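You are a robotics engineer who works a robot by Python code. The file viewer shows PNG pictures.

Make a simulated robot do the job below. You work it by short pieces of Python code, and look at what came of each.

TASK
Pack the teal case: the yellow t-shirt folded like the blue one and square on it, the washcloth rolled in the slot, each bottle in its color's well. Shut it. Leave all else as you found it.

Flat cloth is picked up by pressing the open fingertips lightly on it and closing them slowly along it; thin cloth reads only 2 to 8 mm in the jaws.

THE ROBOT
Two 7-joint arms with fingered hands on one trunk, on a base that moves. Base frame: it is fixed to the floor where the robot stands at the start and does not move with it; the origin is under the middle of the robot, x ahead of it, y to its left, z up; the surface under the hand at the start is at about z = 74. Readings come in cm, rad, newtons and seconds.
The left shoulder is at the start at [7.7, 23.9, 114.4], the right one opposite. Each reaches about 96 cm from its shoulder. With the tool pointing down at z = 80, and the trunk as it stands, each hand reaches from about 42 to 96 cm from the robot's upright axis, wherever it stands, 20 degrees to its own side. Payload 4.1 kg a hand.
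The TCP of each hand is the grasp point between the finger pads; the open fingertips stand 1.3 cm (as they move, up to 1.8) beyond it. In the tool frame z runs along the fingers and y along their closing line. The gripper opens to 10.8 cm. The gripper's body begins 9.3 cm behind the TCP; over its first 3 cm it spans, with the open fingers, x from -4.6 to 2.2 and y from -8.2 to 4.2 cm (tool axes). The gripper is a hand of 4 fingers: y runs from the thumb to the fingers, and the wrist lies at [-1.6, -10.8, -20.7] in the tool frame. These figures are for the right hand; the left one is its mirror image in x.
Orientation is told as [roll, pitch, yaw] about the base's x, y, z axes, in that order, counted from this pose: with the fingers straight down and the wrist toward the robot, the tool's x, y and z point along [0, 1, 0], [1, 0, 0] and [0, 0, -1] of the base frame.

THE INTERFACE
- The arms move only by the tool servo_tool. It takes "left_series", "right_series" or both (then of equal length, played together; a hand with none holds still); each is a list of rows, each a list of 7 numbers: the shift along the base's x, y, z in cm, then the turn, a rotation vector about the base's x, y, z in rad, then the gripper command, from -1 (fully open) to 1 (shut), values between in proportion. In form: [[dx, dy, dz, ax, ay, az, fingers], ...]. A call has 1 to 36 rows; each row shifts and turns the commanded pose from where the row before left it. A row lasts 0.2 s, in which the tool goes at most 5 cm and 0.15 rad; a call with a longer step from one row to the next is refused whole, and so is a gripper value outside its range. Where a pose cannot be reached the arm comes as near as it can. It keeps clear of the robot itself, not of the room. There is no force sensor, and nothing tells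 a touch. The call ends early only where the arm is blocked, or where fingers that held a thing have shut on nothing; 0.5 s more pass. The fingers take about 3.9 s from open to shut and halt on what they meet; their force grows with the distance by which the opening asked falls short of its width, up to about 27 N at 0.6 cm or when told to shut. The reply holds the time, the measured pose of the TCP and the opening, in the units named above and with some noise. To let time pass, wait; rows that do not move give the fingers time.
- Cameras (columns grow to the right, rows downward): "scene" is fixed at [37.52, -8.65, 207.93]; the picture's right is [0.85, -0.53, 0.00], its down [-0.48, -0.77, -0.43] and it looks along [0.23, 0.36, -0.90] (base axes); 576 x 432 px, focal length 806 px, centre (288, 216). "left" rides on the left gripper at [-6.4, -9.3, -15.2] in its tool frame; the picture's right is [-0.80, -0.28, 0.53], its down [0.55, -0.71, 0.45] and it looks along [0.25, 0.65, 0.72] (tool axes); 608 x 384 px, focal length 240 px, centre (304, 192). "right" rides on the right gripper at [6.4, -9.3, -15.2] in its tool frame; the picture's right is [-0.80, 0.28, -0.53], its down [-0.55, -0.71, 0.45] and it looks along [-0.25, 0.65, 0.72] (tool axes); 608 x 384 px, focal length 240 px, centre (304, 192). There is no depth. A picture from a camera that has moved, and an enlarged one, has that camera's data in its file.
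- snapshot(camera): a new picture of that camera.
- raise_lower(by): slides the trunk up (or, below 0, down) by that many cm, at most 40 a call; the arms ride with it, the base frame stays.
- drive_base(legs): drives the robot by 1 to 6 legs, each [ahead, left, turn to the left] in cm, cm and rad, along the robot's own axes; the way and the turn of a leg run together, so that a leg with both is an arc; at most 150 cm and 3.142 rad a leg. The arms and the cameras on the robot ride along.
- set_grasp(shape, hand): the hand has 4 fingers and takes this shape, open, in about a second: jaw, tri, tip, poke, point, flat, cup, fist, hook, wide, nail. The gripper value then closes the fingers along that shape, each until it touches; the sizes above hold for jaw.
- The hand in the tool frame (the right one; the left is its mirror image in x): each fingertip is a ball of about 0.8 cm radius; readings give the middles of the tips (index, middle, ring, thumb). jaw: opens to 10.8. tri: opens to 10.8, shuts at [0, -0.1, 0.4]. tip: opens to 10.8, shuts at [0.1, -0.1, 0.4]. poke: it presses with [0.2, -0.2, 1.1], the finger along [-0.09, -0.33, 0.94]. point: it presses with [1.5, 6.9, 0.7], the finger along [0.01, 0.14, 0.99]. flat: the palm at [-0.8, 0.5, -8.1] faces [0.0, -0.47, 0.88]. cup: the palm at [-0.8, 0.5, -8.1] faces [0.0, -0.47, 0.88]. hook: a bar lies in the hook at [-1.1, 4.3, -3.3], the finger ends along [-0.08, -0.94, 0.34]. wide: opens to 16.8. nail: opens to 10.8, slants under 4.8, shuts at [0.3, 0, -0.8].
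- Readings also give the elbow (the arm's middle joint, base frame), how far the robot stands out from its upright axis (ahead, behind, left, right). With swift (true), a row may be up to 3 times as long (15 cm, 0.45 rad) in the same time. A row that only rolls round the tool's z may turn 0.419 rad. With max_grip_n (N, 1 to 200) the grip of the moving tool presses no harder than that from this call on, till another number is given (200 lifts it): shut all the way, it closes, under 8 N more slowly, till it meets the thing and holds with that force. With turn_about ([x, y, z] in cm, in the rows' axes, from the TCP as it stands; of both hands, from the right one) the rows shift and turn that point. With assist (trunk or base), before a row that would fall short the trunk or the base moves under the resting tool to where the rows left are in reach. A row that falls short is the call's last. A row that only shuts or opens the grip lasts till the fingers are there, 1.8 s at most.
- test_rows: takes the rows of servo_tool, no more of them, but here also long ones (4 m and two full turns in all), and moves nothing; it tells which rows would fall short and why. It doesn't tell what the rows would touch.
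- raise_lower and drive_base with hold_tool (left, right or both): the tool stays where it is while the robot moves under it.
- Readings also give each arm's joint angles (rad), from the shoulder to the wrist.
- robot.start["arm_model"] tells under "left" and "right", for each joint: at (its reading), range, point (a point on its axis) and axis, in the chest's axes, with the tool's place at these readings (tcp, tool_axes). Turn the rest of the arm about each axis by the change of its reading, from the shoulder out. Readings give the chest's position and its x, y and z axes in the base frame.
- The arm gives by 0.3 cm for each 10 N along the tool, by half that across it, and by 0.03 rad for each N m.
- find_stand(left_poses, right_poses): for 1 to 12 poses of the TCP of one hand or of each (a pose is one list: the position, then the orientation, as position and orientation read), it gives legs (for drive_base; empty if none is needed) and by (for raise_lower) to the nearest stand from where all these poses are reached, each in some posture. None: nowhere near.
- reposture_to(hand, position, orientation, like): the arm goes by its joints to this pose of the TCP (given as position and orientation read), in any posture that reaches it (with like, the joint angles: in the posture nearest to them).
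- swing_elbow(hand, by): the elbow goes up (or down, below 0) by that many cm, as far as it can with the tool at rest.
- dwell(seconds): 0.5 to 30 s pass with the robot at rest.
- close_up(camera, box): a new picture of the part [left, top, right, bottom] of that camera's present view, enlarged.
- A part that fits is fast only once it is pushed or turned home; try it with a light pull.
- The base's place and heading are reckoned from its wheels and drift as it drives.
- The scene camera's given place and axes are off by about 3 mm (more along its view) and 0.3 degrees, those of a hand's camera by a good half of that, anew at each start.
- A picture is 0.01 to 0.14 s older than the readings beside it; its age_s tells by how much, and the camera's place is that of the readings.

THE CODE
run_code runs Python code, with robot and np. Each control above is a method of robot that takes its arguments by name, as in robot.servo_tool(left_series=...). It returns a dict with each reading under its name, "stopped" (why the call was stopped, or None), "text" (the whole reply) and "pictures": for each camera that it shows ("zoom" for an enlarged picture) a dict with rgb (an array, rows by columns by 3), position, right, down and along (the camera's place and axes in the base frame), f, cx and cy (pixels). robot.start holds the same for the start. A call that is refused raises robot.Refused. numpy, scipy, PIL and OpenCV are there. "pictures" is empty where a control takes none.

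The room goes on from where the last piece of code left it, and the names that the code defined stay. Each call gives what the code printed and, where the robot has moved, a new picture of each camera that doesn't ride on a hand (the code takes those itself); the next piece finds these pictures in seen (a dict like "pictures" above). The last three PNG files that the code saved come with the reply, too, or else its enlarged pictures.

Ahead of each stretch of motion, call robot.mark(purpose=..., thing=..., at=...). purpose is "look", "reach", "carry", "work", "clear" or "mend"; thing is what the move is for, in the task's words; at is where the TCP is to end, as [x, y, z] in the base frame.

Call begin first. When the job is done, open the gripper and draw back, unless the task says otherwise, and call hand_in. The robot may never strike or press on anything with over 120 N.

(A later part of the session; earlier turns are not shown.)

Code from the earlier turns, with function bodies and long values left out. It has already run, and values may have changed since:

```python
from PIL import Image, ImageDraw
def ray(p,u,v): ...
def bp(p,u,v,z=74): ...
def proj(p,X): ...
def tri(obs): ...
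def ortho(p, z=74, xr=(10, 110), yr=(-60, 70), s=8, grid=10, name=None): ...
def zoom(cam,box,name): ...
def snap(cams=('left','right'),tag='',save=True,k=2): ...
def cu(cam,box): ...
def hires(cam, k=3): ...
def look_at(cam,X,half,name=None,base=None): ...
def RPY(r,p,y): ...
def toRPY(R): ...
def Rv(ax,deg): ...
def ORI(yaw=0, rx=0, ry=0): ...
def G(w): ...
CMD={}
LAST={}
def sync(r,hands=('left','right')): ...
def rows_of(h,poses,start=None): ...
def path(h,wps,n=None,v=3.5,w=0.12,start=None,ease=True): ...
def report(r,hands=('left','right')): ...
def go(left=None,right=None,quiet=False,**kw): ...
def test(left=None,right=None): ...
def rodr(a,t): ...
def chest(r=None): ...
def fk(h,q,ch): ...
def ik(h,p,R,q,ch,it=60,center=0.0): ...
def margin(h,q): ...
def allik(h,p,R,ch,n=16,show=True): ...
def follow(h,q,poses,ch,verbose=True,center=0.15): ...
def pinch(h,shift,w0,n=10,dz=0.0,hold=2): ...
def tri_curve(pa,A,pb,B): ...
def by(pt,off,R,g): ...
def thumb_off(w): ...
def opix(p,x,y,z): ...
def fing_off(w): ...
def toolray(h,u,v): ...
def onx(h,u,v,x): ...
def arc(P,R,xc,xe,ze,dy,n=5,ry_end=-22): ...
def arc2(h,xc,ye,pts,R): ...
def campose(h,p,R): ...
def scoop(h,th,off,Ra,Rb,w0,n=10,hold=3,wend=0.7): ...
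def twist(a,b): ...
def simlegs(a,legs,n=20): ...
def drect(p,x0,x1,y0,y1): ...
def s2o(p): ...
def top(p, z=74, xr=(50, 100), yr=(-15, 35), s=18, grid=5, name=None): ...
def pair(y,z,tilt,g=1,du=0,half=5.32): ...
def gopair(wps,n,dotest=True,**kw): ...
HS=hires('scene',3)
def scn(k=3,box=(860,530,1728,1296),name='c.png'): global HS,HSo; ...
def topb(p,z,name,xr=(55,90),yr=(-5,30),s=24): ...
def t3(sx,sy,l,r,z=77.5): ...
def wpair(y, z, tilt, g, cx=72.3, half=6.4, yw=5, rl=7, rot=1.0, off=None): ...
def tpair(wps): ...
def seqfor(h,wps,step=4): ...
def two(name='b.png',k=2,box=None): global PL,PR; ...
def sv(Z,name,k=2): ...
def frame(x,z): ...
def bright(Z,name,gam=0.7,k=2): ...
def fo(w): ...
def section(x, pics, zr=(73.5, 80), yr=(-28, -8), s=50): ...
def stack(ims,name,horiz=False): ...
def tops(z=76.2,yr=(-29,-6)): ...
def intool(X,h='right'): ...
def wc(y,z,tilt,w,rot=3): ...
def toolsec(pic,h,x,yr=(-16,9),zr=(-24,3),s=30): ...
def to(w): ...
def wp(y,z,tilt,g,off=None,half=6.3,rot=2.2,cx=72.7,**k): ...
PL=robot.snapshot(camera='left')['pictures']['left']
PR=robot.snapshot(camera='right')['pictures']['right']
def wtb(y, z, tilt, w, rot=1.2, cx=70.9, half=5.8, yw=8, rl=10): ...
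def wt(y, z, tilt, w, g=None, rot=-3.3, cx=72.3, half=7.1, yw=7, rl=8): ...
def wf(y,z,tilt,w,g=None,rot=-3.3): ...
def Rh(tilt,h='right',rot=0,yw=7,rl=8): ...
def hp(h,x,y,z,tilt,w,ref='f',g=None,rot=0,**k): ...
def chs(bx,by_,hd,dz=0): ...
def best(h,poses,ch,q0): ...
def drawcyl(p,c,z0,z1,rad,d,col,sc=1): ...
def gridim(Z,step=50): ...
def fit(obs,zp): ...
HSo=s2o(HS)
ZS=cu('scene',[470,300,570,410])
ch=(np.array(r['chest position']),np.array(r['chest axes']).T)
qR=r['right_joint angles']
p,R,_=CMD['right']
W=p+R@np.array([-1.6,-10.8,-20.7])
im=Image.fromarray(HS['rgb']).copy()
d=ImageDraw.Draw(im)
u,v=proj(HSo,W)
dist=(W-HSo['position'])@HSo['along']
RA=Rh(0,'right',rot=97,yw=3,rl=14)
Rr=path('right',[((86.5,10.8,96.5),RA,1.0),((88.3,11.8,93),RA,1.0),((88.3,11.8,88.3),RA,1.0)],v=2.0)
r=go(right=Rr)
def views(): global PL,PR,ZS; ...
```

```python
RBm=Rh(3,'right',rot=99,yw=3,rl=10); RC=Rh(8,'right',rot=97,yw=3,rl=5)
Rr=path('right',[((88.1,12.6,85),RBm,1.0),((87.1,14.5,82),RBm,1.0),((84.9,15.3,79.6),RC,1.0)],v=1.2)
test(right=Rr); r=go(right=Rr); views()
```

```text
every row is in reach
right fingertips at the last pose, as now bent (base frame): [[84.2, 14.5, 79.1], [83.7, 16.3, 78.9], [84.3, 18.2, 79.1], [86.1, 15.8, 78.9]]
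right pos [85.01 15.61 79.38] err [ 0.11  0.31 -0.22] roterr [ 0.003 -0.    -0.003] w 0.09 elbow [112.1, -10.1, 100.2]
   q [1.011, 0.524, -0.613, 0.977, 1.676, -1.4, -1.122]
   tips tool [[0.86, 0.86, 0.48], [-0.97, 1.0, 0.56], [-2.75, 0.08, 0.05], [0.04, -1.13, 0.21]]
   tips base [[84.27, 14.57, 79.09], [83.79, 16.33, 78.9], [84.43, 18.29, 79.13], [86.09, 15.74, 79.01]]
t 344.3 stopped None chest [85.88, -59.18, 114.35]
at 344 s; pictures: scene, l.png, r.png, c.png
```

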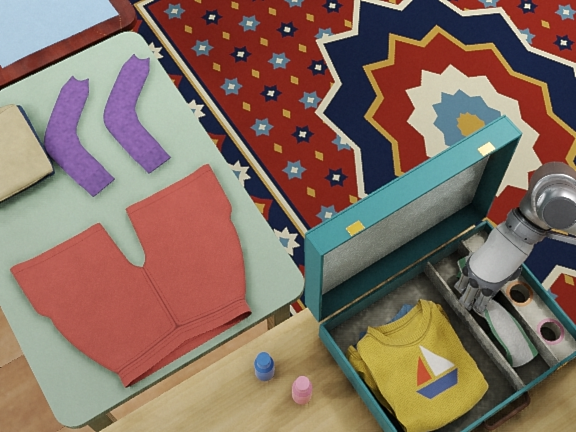

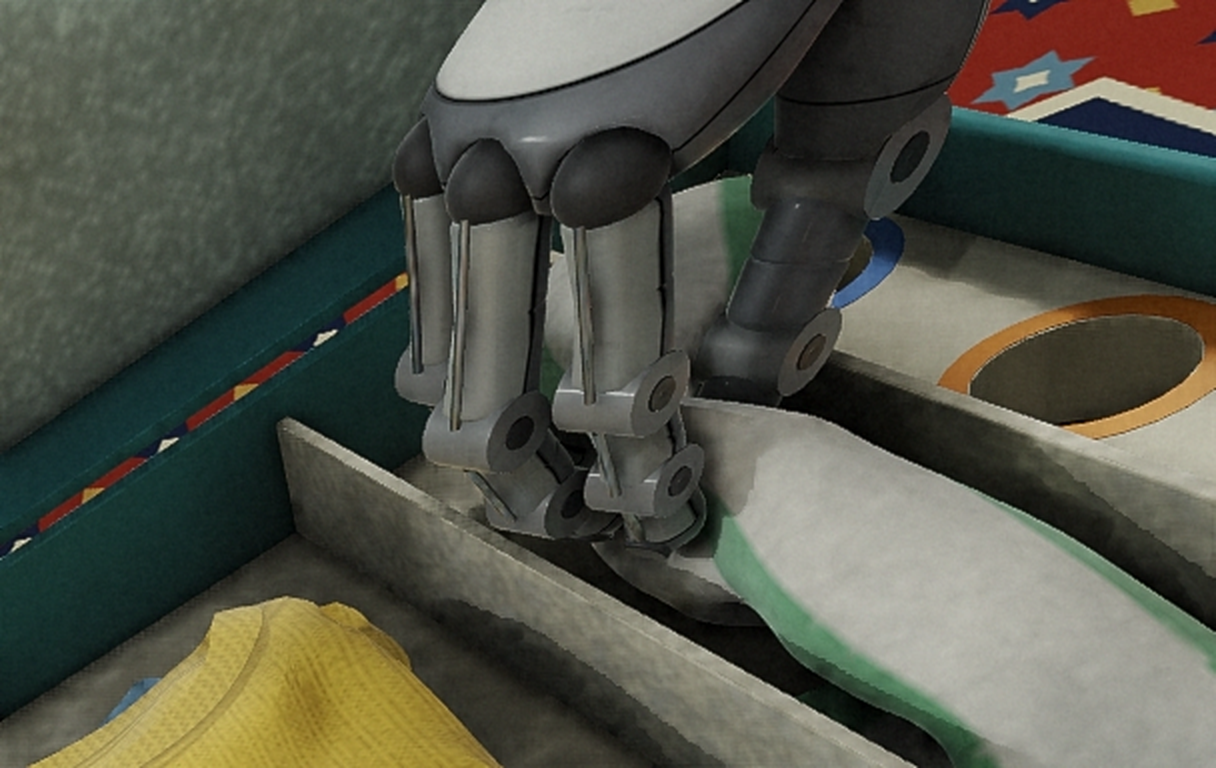

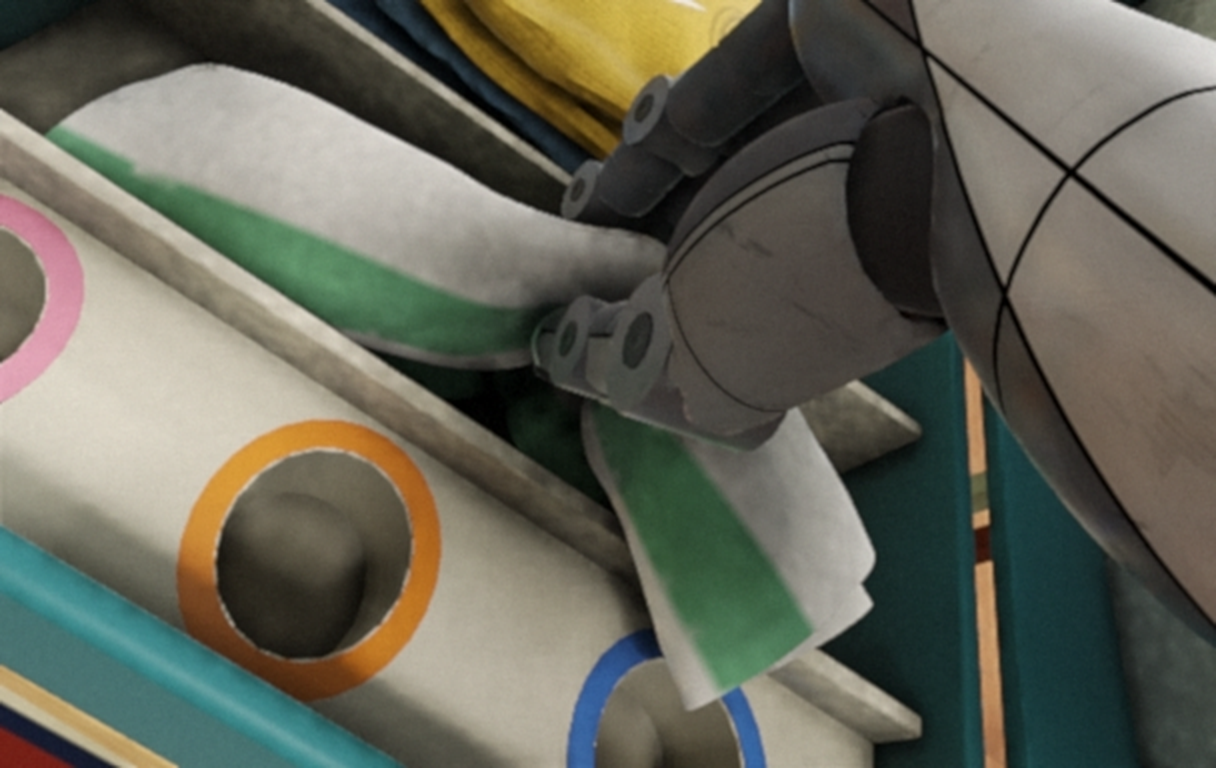

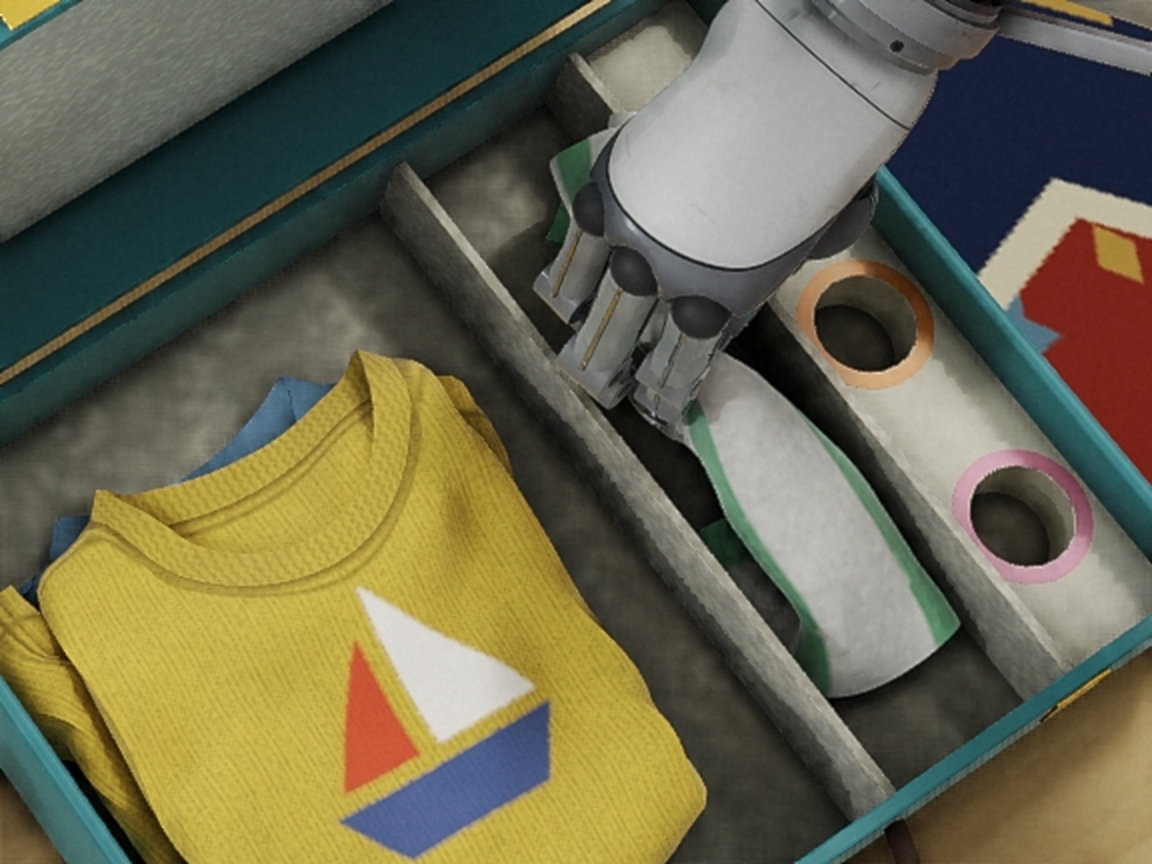

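```python
Za=s2o(cu('scene',[465,280,545,370])); bright(Za,'c.png',0.55)
Zb=cu('right',[230,215,400,340]); bright(Zb,'r.png',0.5)
Zc=cu('left',[490,60,608,150]); bright(Zc,'l.png',0.55)
print('far end',tri([(PR,875/2,565/2),(ZS,590/2,135/2)]),tri([(PR,765/2,660/2),(PL,735/2,178/2)]))
for z in (77,79,81): print(z,np.round(bp(PR,690/2,708/2,z),1),np.round(bp(PR,875/2,565/2,z),1),np.round(bp(PR,872/2,603/2,z),1),np.round(bp(ZS,552/2,162/2,z),1))
print('near end',tri([(PR,50/2,130/2),(ZS,958/2,624/2)]), bp(ZS,835/2,696/2,77), bp(ZS,703/2,530/2,75))
```

```text
far end (array([86.91966887, 23.41992432, 80.45704552]), [array([-2.3, -2.1]), array([-0.3, -1.6])]) (array([90.39271009, 21.06922108, 81.33341641]), [array([8.7, 0.1]), array([5. , 3.5])])
77 [90.1 22.1 77. ] [84.2 26.5 77. ] [85.3 26.5 77. ] [86.6 24.  77. ]
79 [90.9 21.  79. ] [85.8 24.8 79. ] [86.7 24.8 79. ] [85.8 23.5 79. ]
81 [91.8 19.8 81. ] [87.4 23.1 81. ] [88.1 23.1 81. ] [85. 23. 81.]
near end (array([88.47448231,  4.0467982 , 77.29771716]), [array([-4.1, -1.2]), array([-2.4, -0.8])]) [83.7496499   4.02301082 77.        ] [84.07712343 10.98054895 75.        ]
at 344 s; pictures: c.png, r.png, l.png
```

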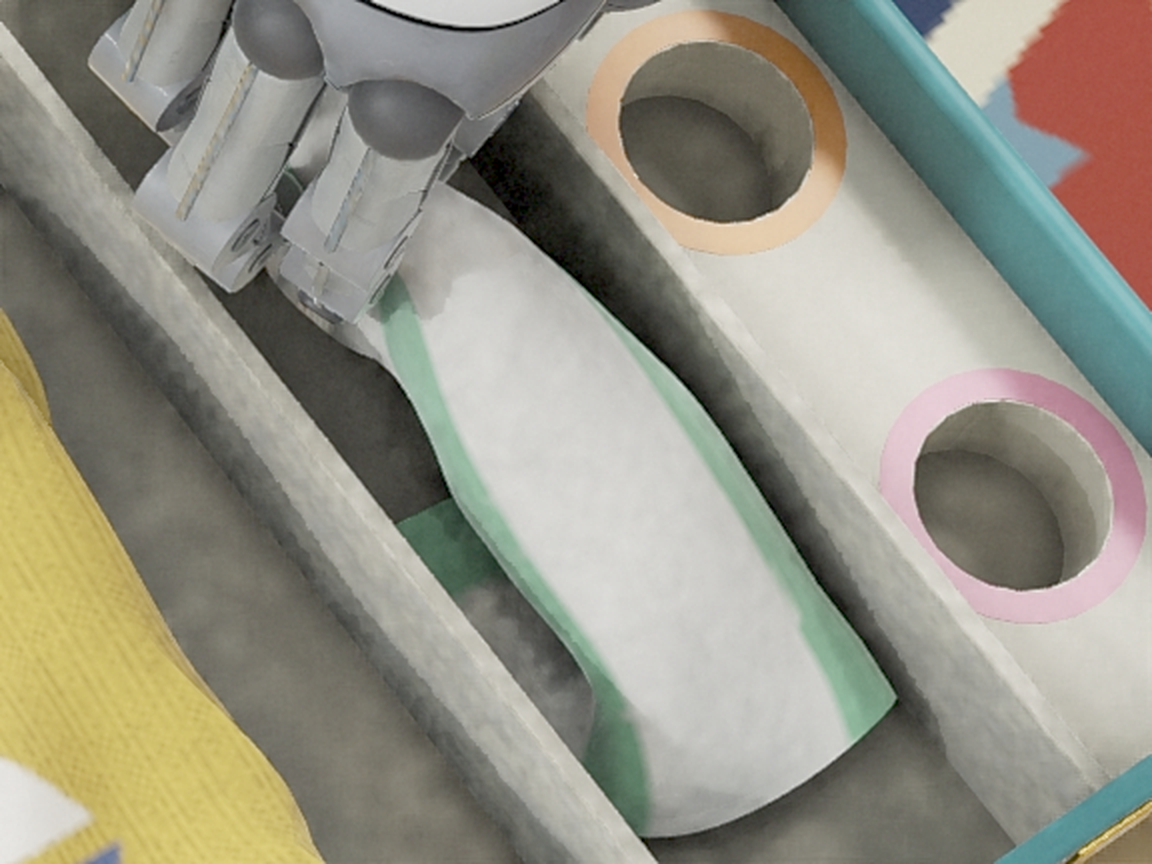

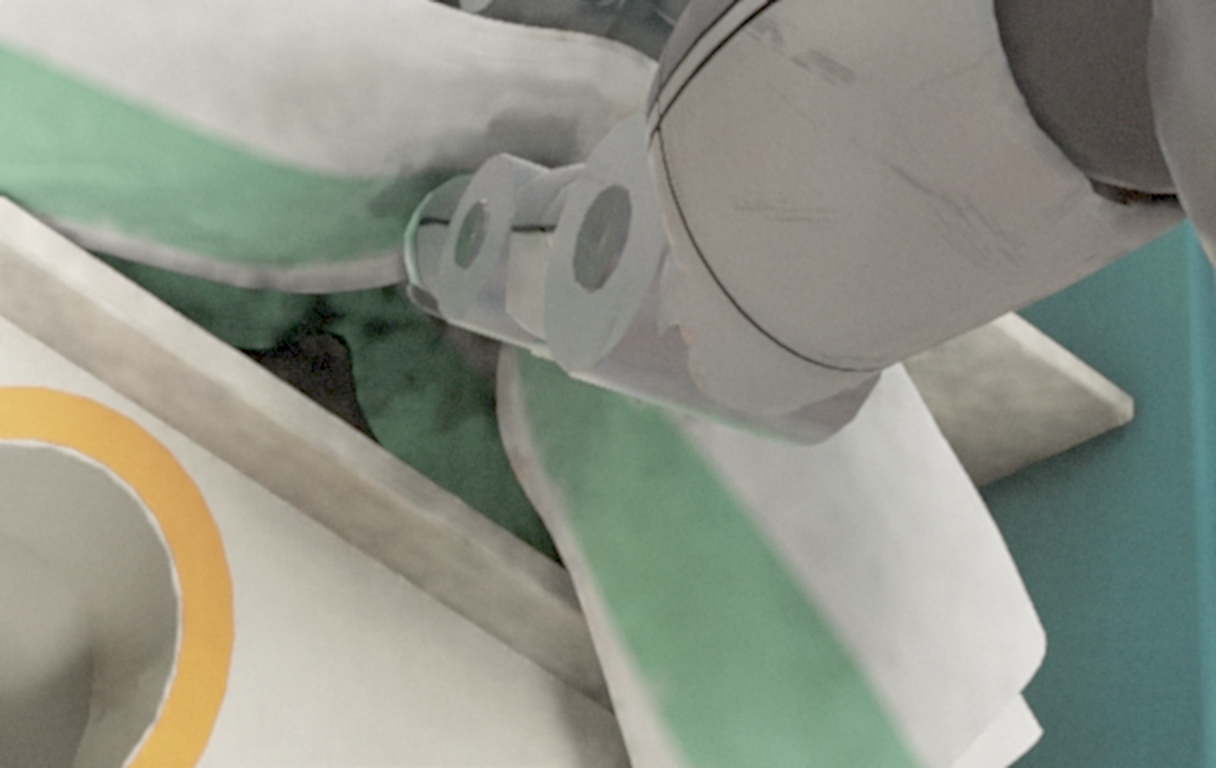

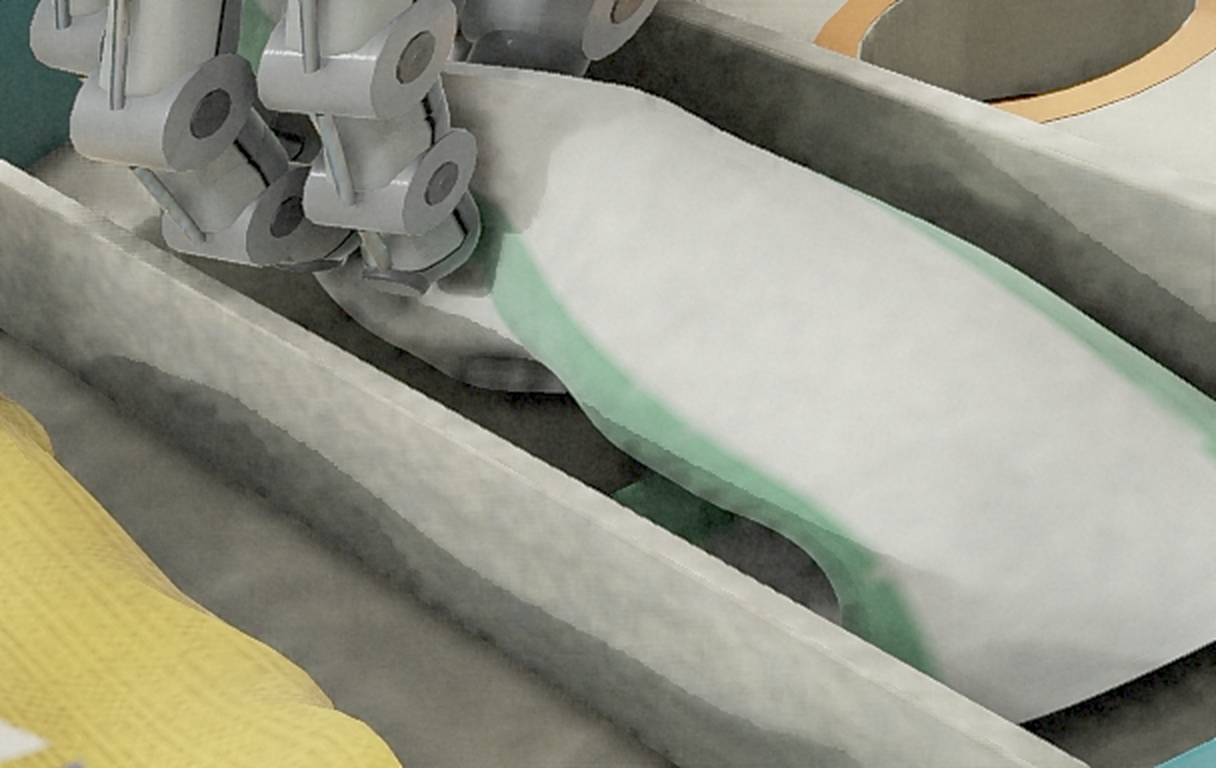

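```python
RD=Rh(8,'right',rot=116,yw=3,rl=7)
Rr=path('right',[((85.0,14.4,80.4),Rh(8,'right',rot=107,yw=3,rl=6),1.0),((84.7,13.9,80.2),RD,1.0)],v=1.0,w=0.08)
t=test(right=Rr)
if 'every row' in t['text']:
    r=go(right=Rr); views()
```

```text
every row is in reach
right fingertips at the last pose, as now bent (base frame): [[84.4, 12.9, 79.7], [83.4, 14.4, 79.4], [83.3, 16.4, 79.7], [85.8, 14.7, 79.5]]
right pos [84.79 14.11 80.01] err [ 0.09  0.21 -0.19] roterr [0.    0.003 0.   ] w 0.11 elbow [103.3, -8.2, 105.6]
   q [1.222, 0.361, -0.637, 0.485, 1.703, -1.689, -1.564]
   tips tool [[0.86, 0.86, 0.48], [-1.0, 0.98, 0.55], [-2.75, 0.08, 0.05], [0.04, -1.13, 0.21]]
   tips base [[84.44, 12.88, 79.76], [83.41, 14.41, 79.5], [83.35, 16.43, 79.67], [85.77, 14.58, 79.64]]
t 346.3 stopped None chest [85.84, -59.19, 114.34]
at 347 s; pictures: scene, l.png, r.png, c.png
```

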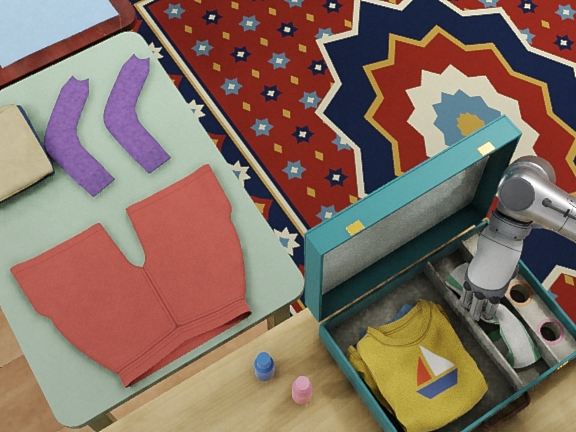

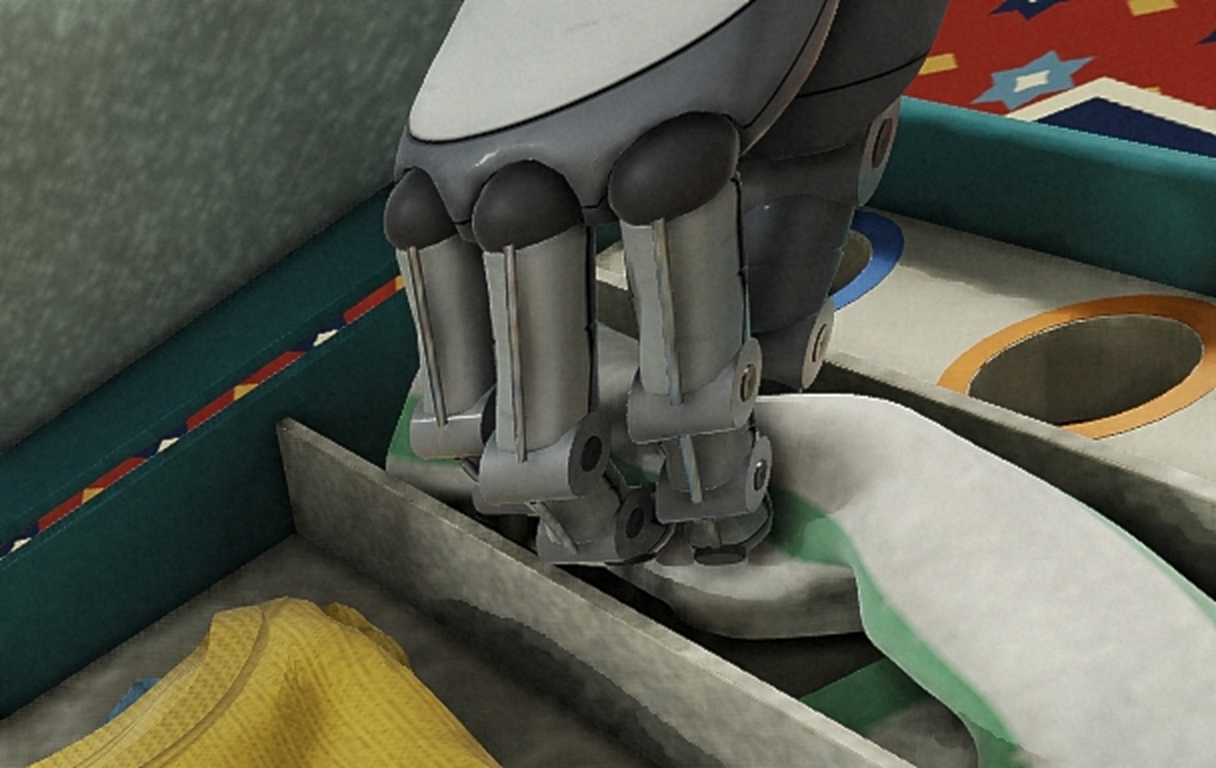

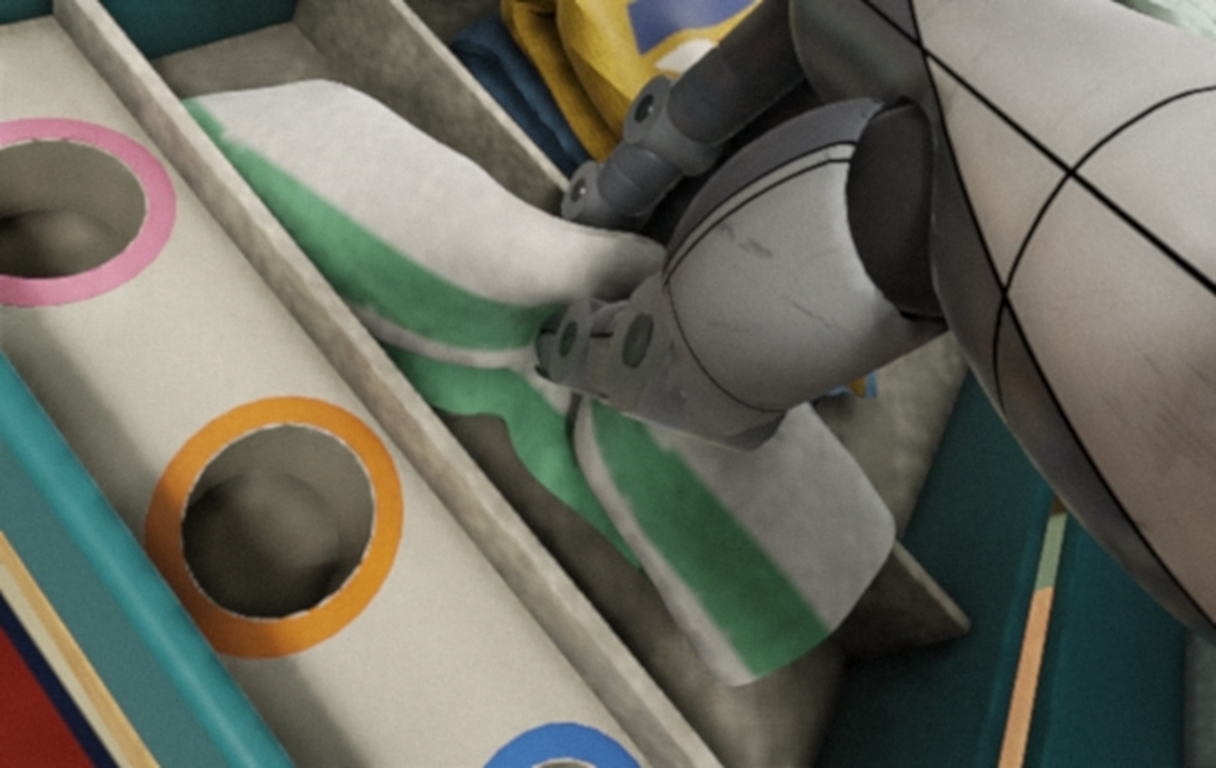

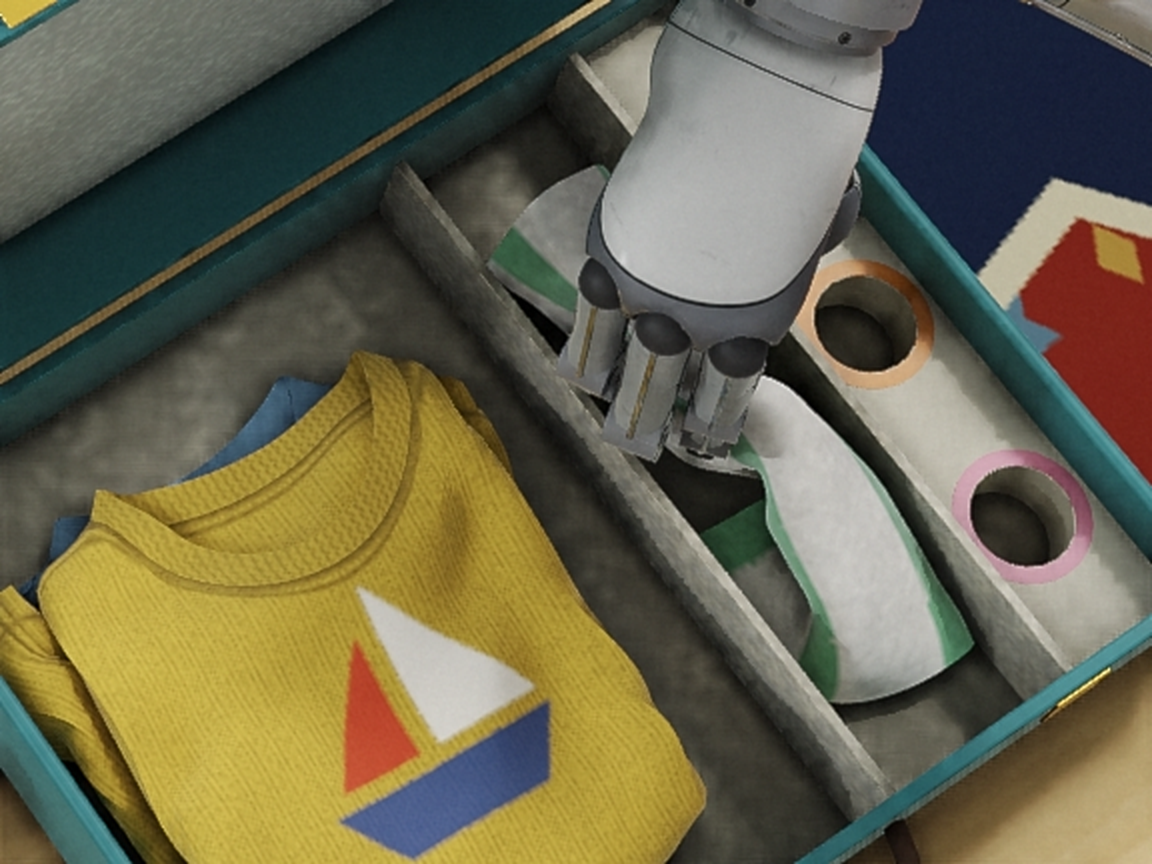

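```python
robot.mark(purpose='mend',thing='rolled washcloth (folded-back corner)',at=[85,15,80])
RA=Rh(0,'right',rot=97,yw=3,rl=14)
Rr=path('right',[((85.5,12,88),Rh(4,'right',rot=106,yw=3,rl=10),1.0),((88.3,5.5,94),RA,1.0),((90.5,0.6,92.5),RA,1.0),((90.6,1.2,88),RA,1.0)],v=2.6)
t=test(right=Rr)
def views2():
    global PL,PR,ZS
    PL=cu('left',[440,30,608,200]); sv(PL,'l.png')
    PR=cu('right',[130,150,480,384]); sv(PR,'r.png')
    ZS=s2o(cu('scene',[430,280,576,432])); sv(ZS,'c.png')
if 'every row' in t['text']:
    r=go(right=Rr); views2()
```

```text
every row is in reach
right fingertips at the last pose, as now bent (base frame): [[89.9, 0.3, 87.5], [89.5, 2.1, 87.1], [90.1, 4.0, 87.1], [91.8, 1.6, 87.5]]
right pos [90.63  1.45 87.79] err [ 0.03  0.25 -0.21] roterr [ 0.    -0.001  0.005] w 0.09 elbow [124.6, -13.9, 100.6]
   q [0.846, 0.829, -0.593, 1.728, 1.778, -1.508, -0.559]
   tips tool [[0.96, 0.85, 0.55], [-0.82, 1.03, 0.48], [-2.75, 0.08, 0.05], [0.02, -1.27, 0.38]]
   tips base [[89.98, 0.25, 87.5], [89.49, 1.94, 87.14], [90.07, 4.05, 87.08], [91.9, 1.56, 87.41]]
t 350.1 stopped None chest [85.94, -59.21, 114.3]
at 351 s; pictures: scene, l.png, r.png, c.png
```

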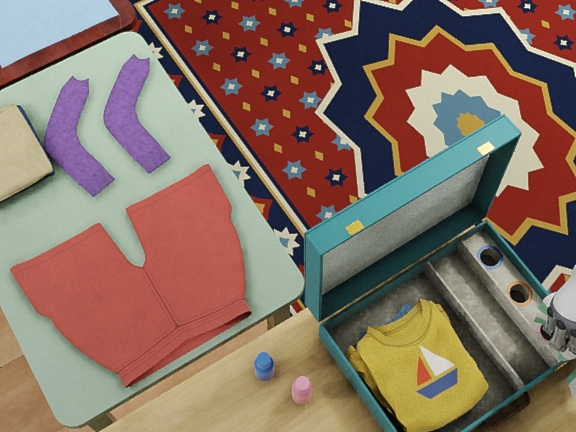

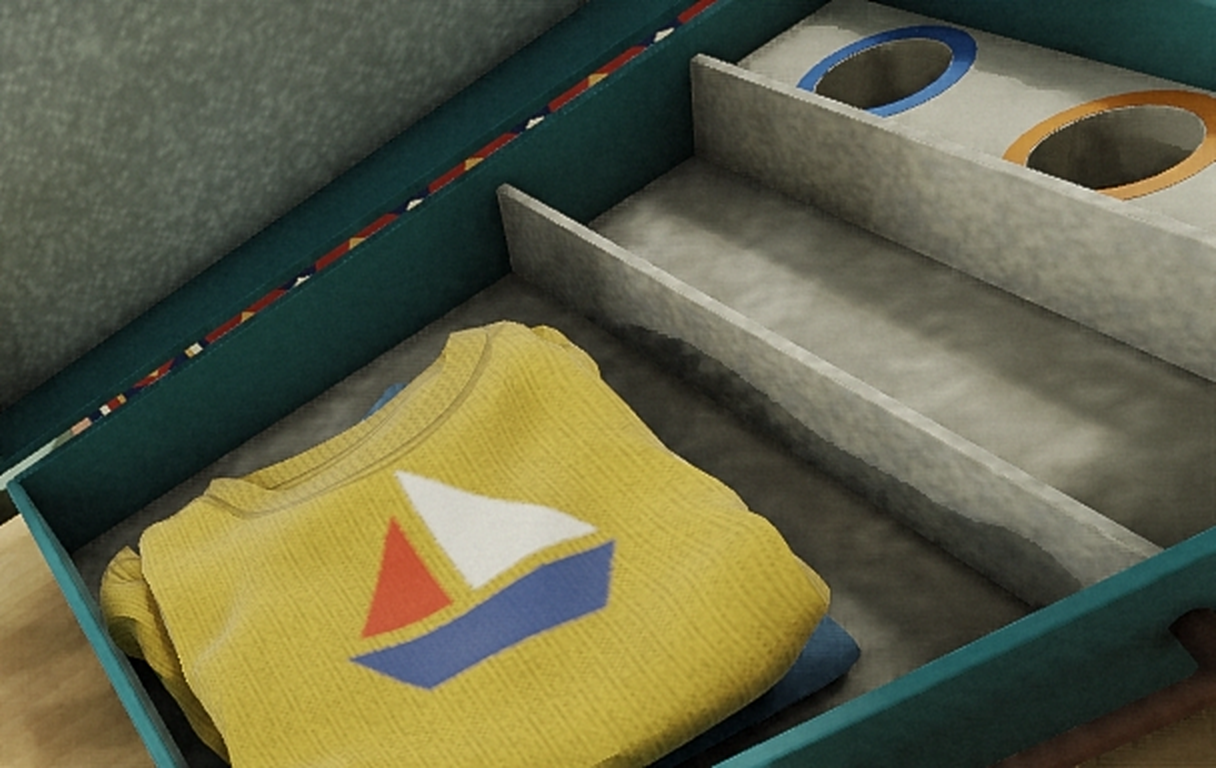

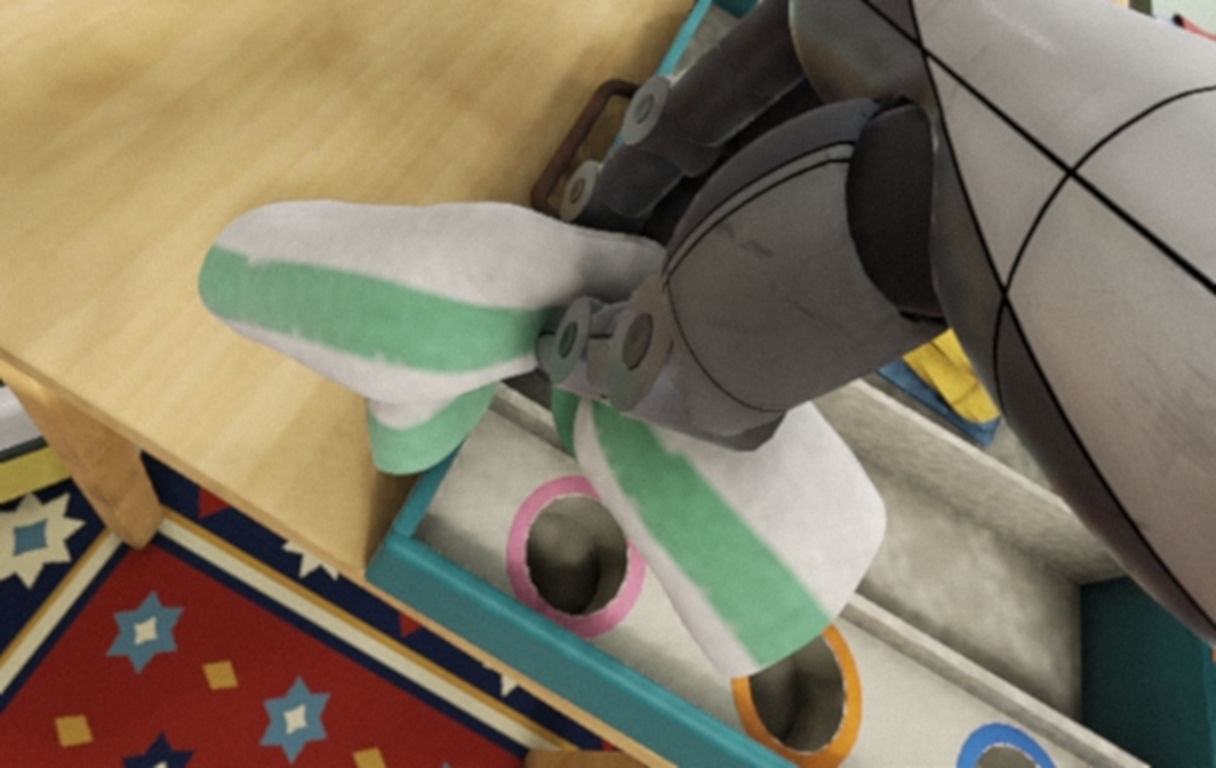

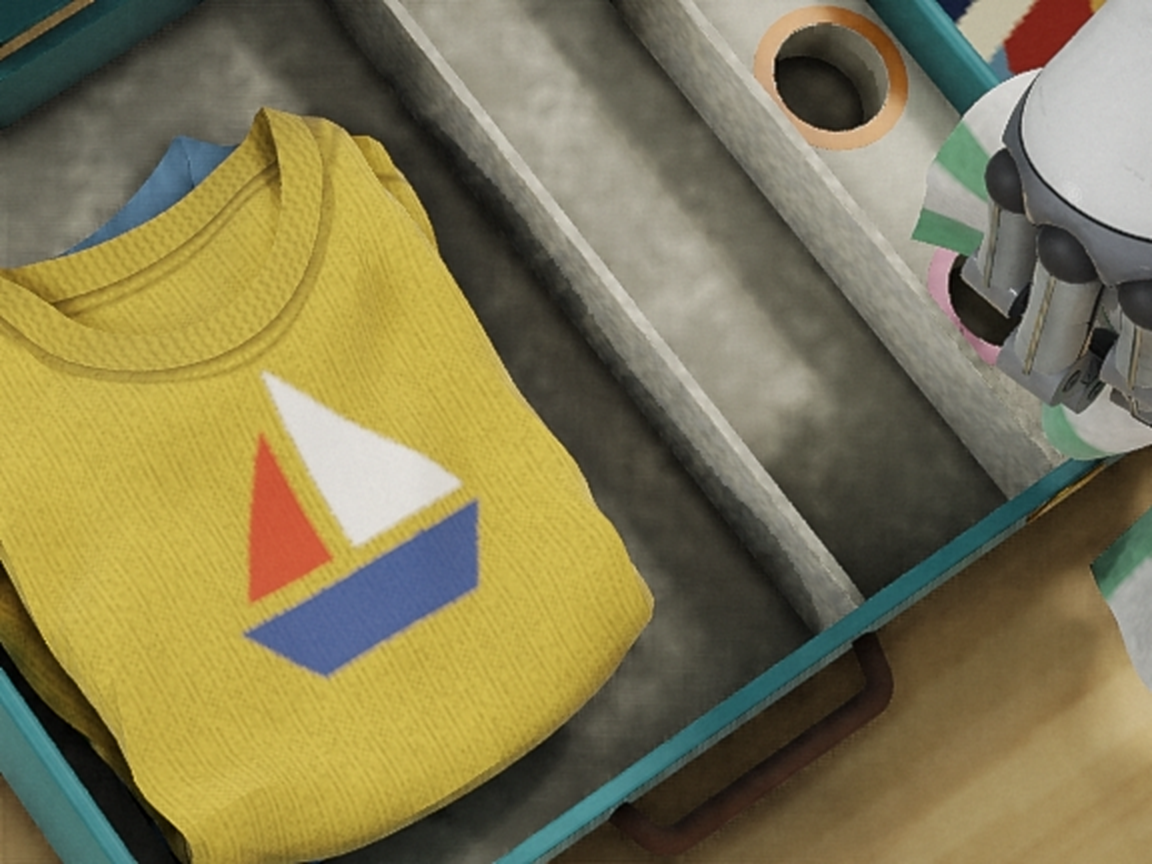

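```python
print([np.round(bp(ZS,1092/2,567/2,z),1) for z in (74.2,75.5,77)])
robot.mark(purpose='carry',thing='rolled washcloth',at=[85,15,80])
Rr=path('right',[((88.8,3.3,85.6),Rh(2,'right',rot=99,yw=3,rl=12),1.0),((86.8,7.3,83.9),Rh(4,'right',rot=103,yw=3,rl=9),1.0),((85.4,10.8,82.9),Rh(6,'right',rot=105,yw=3,rl=6),1.0)],v=1.4)
r=go(right=Rr); views2()
```

```text
[array([91. , -1.8, 74.2]), array([90.5, -1.9, 75.5]), array([89.8, -1.9, 77. ])]
right pos [85.46 11.1  82.69] err [ 0.06  0.3  -0.21] roterr [ 0.004 -0.003 -0.004] w 0.09 elbow [115.1, -10.6, 100.1]
   q [0.977, 0.597, -0.625, 1.222, 1.707, -1.499, -1.03]
   tips tool [[0.96, 0.85, 0.55], [-0.82, 1.03, 0.48], [-2.75, 0.08, 0.05], [0.02, -1.27, 0.38]]
   tips base [[84.92, 9.87, 82.33], [84.19, 11.5, 82.25], [84.52, 13.67, 82.39], [86.64, 11.42, 82.18]]
t 354.5 stopped None chest [85.91, -59.2, 114.3]
at 355 s; pictures: scene, l.png, r.png, c.png
```

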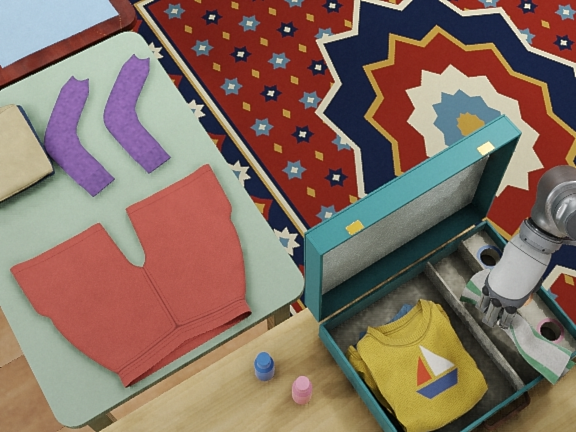

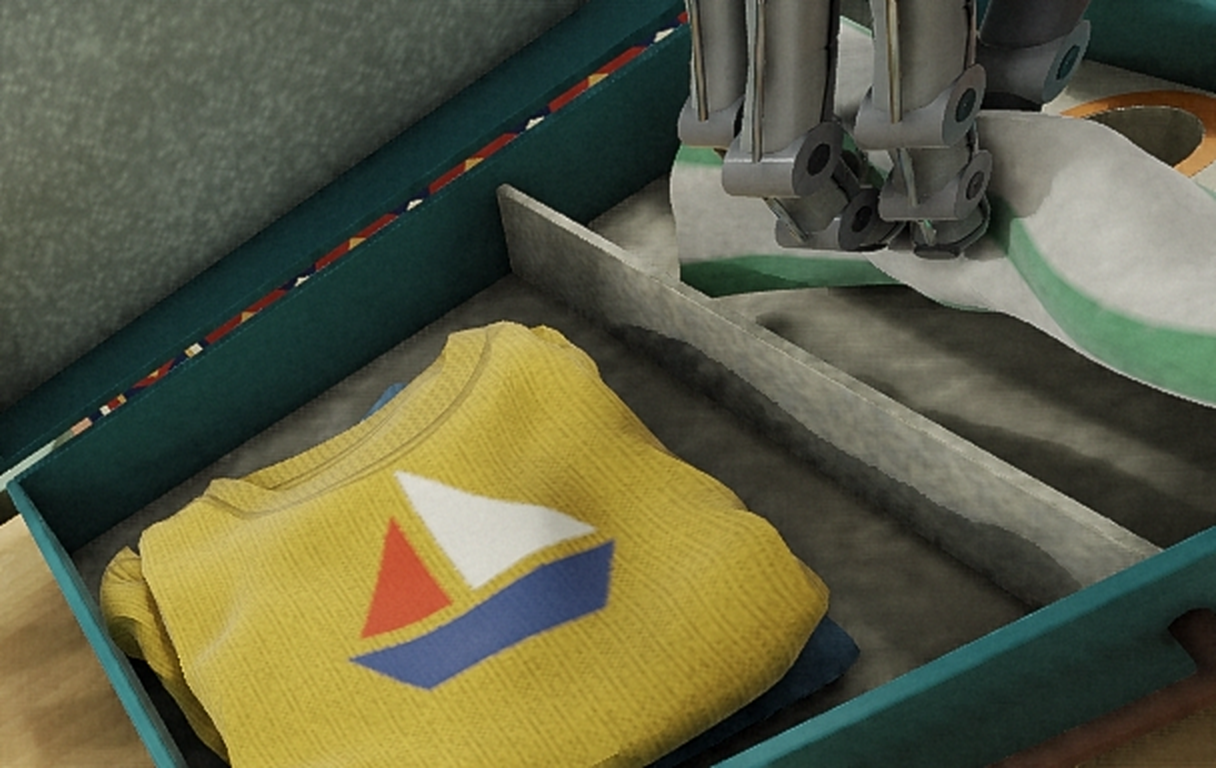

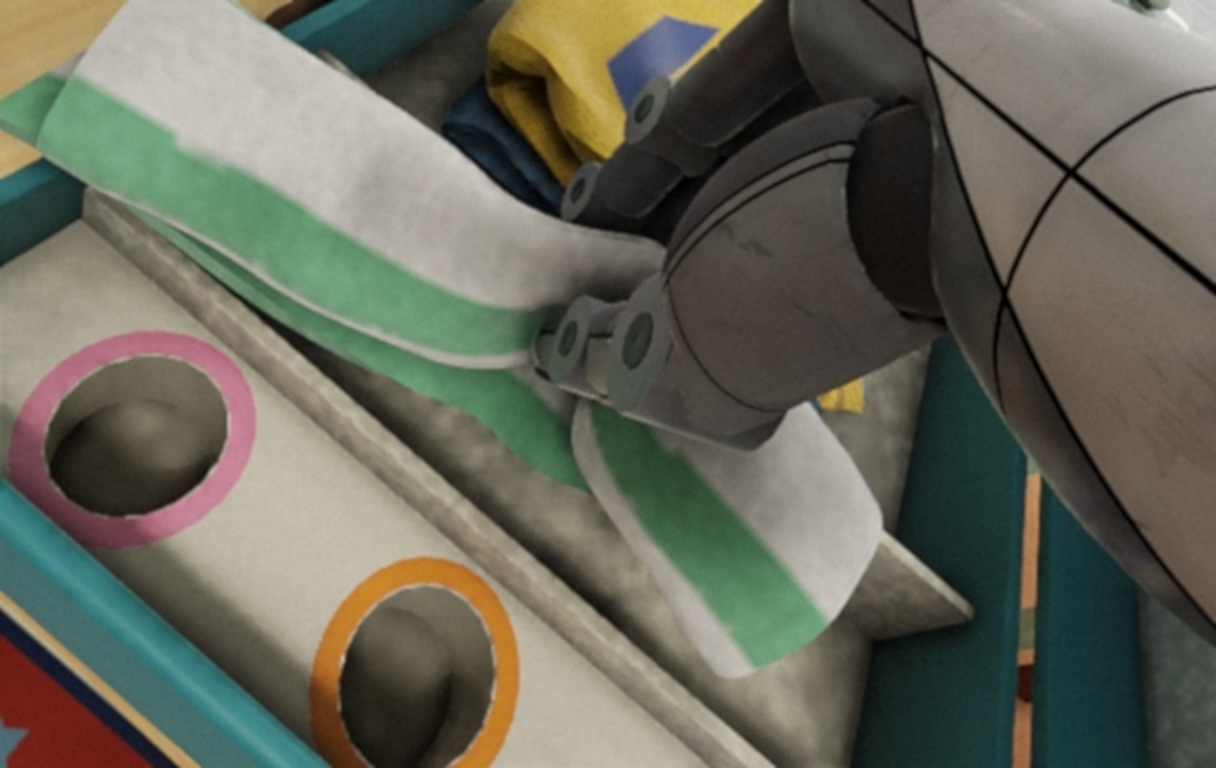

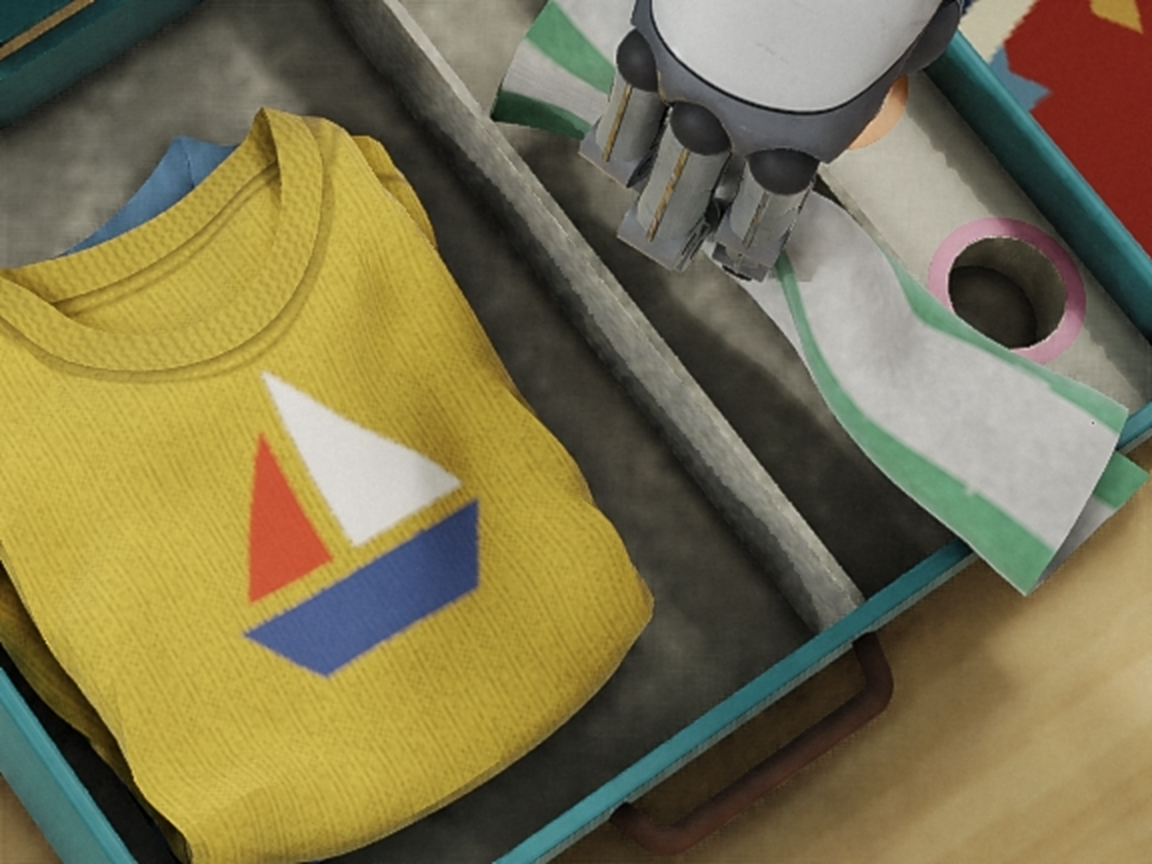

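```python
print('far corner',tri([(PL,682/2,284/2),(ZS,492/2,118/2)]))
print('far top',tri([(PR,745/2,673/2),(PL,842/2,17/2)]))
print('near +x corner',tri([(PR,36/2,148/2),(ZS,1128/2,408/2)]))
for z in (80,81): print(z,np.round(bp(ZS,1028/2,596/2,z),1),np.round(bp(ZS,1148/2,478/2,z),1),np.round(bp(ZS,1128/2,408/2,z),1),np.round(bp(ZS,870/2,460/2,z),1))
print('far',[np.round(bp(PR,883/2,525/2,z),1) for z in (77,79)],[np.round(bp(PR,720/2,675/2,z),1) for z in (77,79)])
```

```text
far corner (array([82.77532116, 17.80106838, 77.40297164]), [array([-3.3,  2. ]), array([ 3.1, -1.1])])
far top (array([88.84070179, 18.61177316, 82.47114889]), [array([16.8,  1.7]), array([9.9, 5.4])])
near +x corner (array([91.396319  ,  0.98788752, 81.95648683]), [array([-1.6, -0.6]), array([-1.2, -0.2])])
80 [86.5 -1.8 80. ] [91.5 -0.8 80. ] [92.3  1.1 80. ] [85.   3.5 80. ]
81 [86.1 -1.9 81. ] [91.1 -0.9 81. ] [91.9  1.  81. ] [84.6  3.4 81. ]
far [array([79.2, 23.7, 77. ]), array([81. , 22.3, 79. ])] [array([86.9, 20.3, 77. ]), array([87.9, 19.3, 79. ])]
at 355 s; pictures: none, as the robot has not moved
```

```python
Rr=path('right',[((84.5,12.3,82.9),Rh(6,'right',rot=94,yw=3,rl=6),1.0),((84.3,15.2,82.3),Rh(7,'right',rot=89,yw=3,rl=5),1.0)],v=1.0,w=0.07)
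r=go(right=Rr); views()
```

```text
right pos [84.33 15.51 82.12] err [ 0.03  0.31 -0.18] roterr [-0.001 -0.003  0.006] w 0.09 elbow [114.4, -10.6, 99.7]
   q [0.974, 0.574, -0.604, 1.164, 1.609, -1.33, -0.878]
   tips tool [[0.96, 0.85, 0.55], [-0.82, 1.03, 0.48], [-2.75, 0.08, 0.05], [0.02, -1.27, 0.38]]
   tips base [[83.47, 14.47, 81.76], [83.21, 16.24, 81.71], [84.11, 18.24, 81.86], [85.54, 15.51, 81.59]]
t 357.3 stopped None chest [85.89, -59.18, 114.3]
at 358 s; pictures: scene, l.png, r.png, c.png
```

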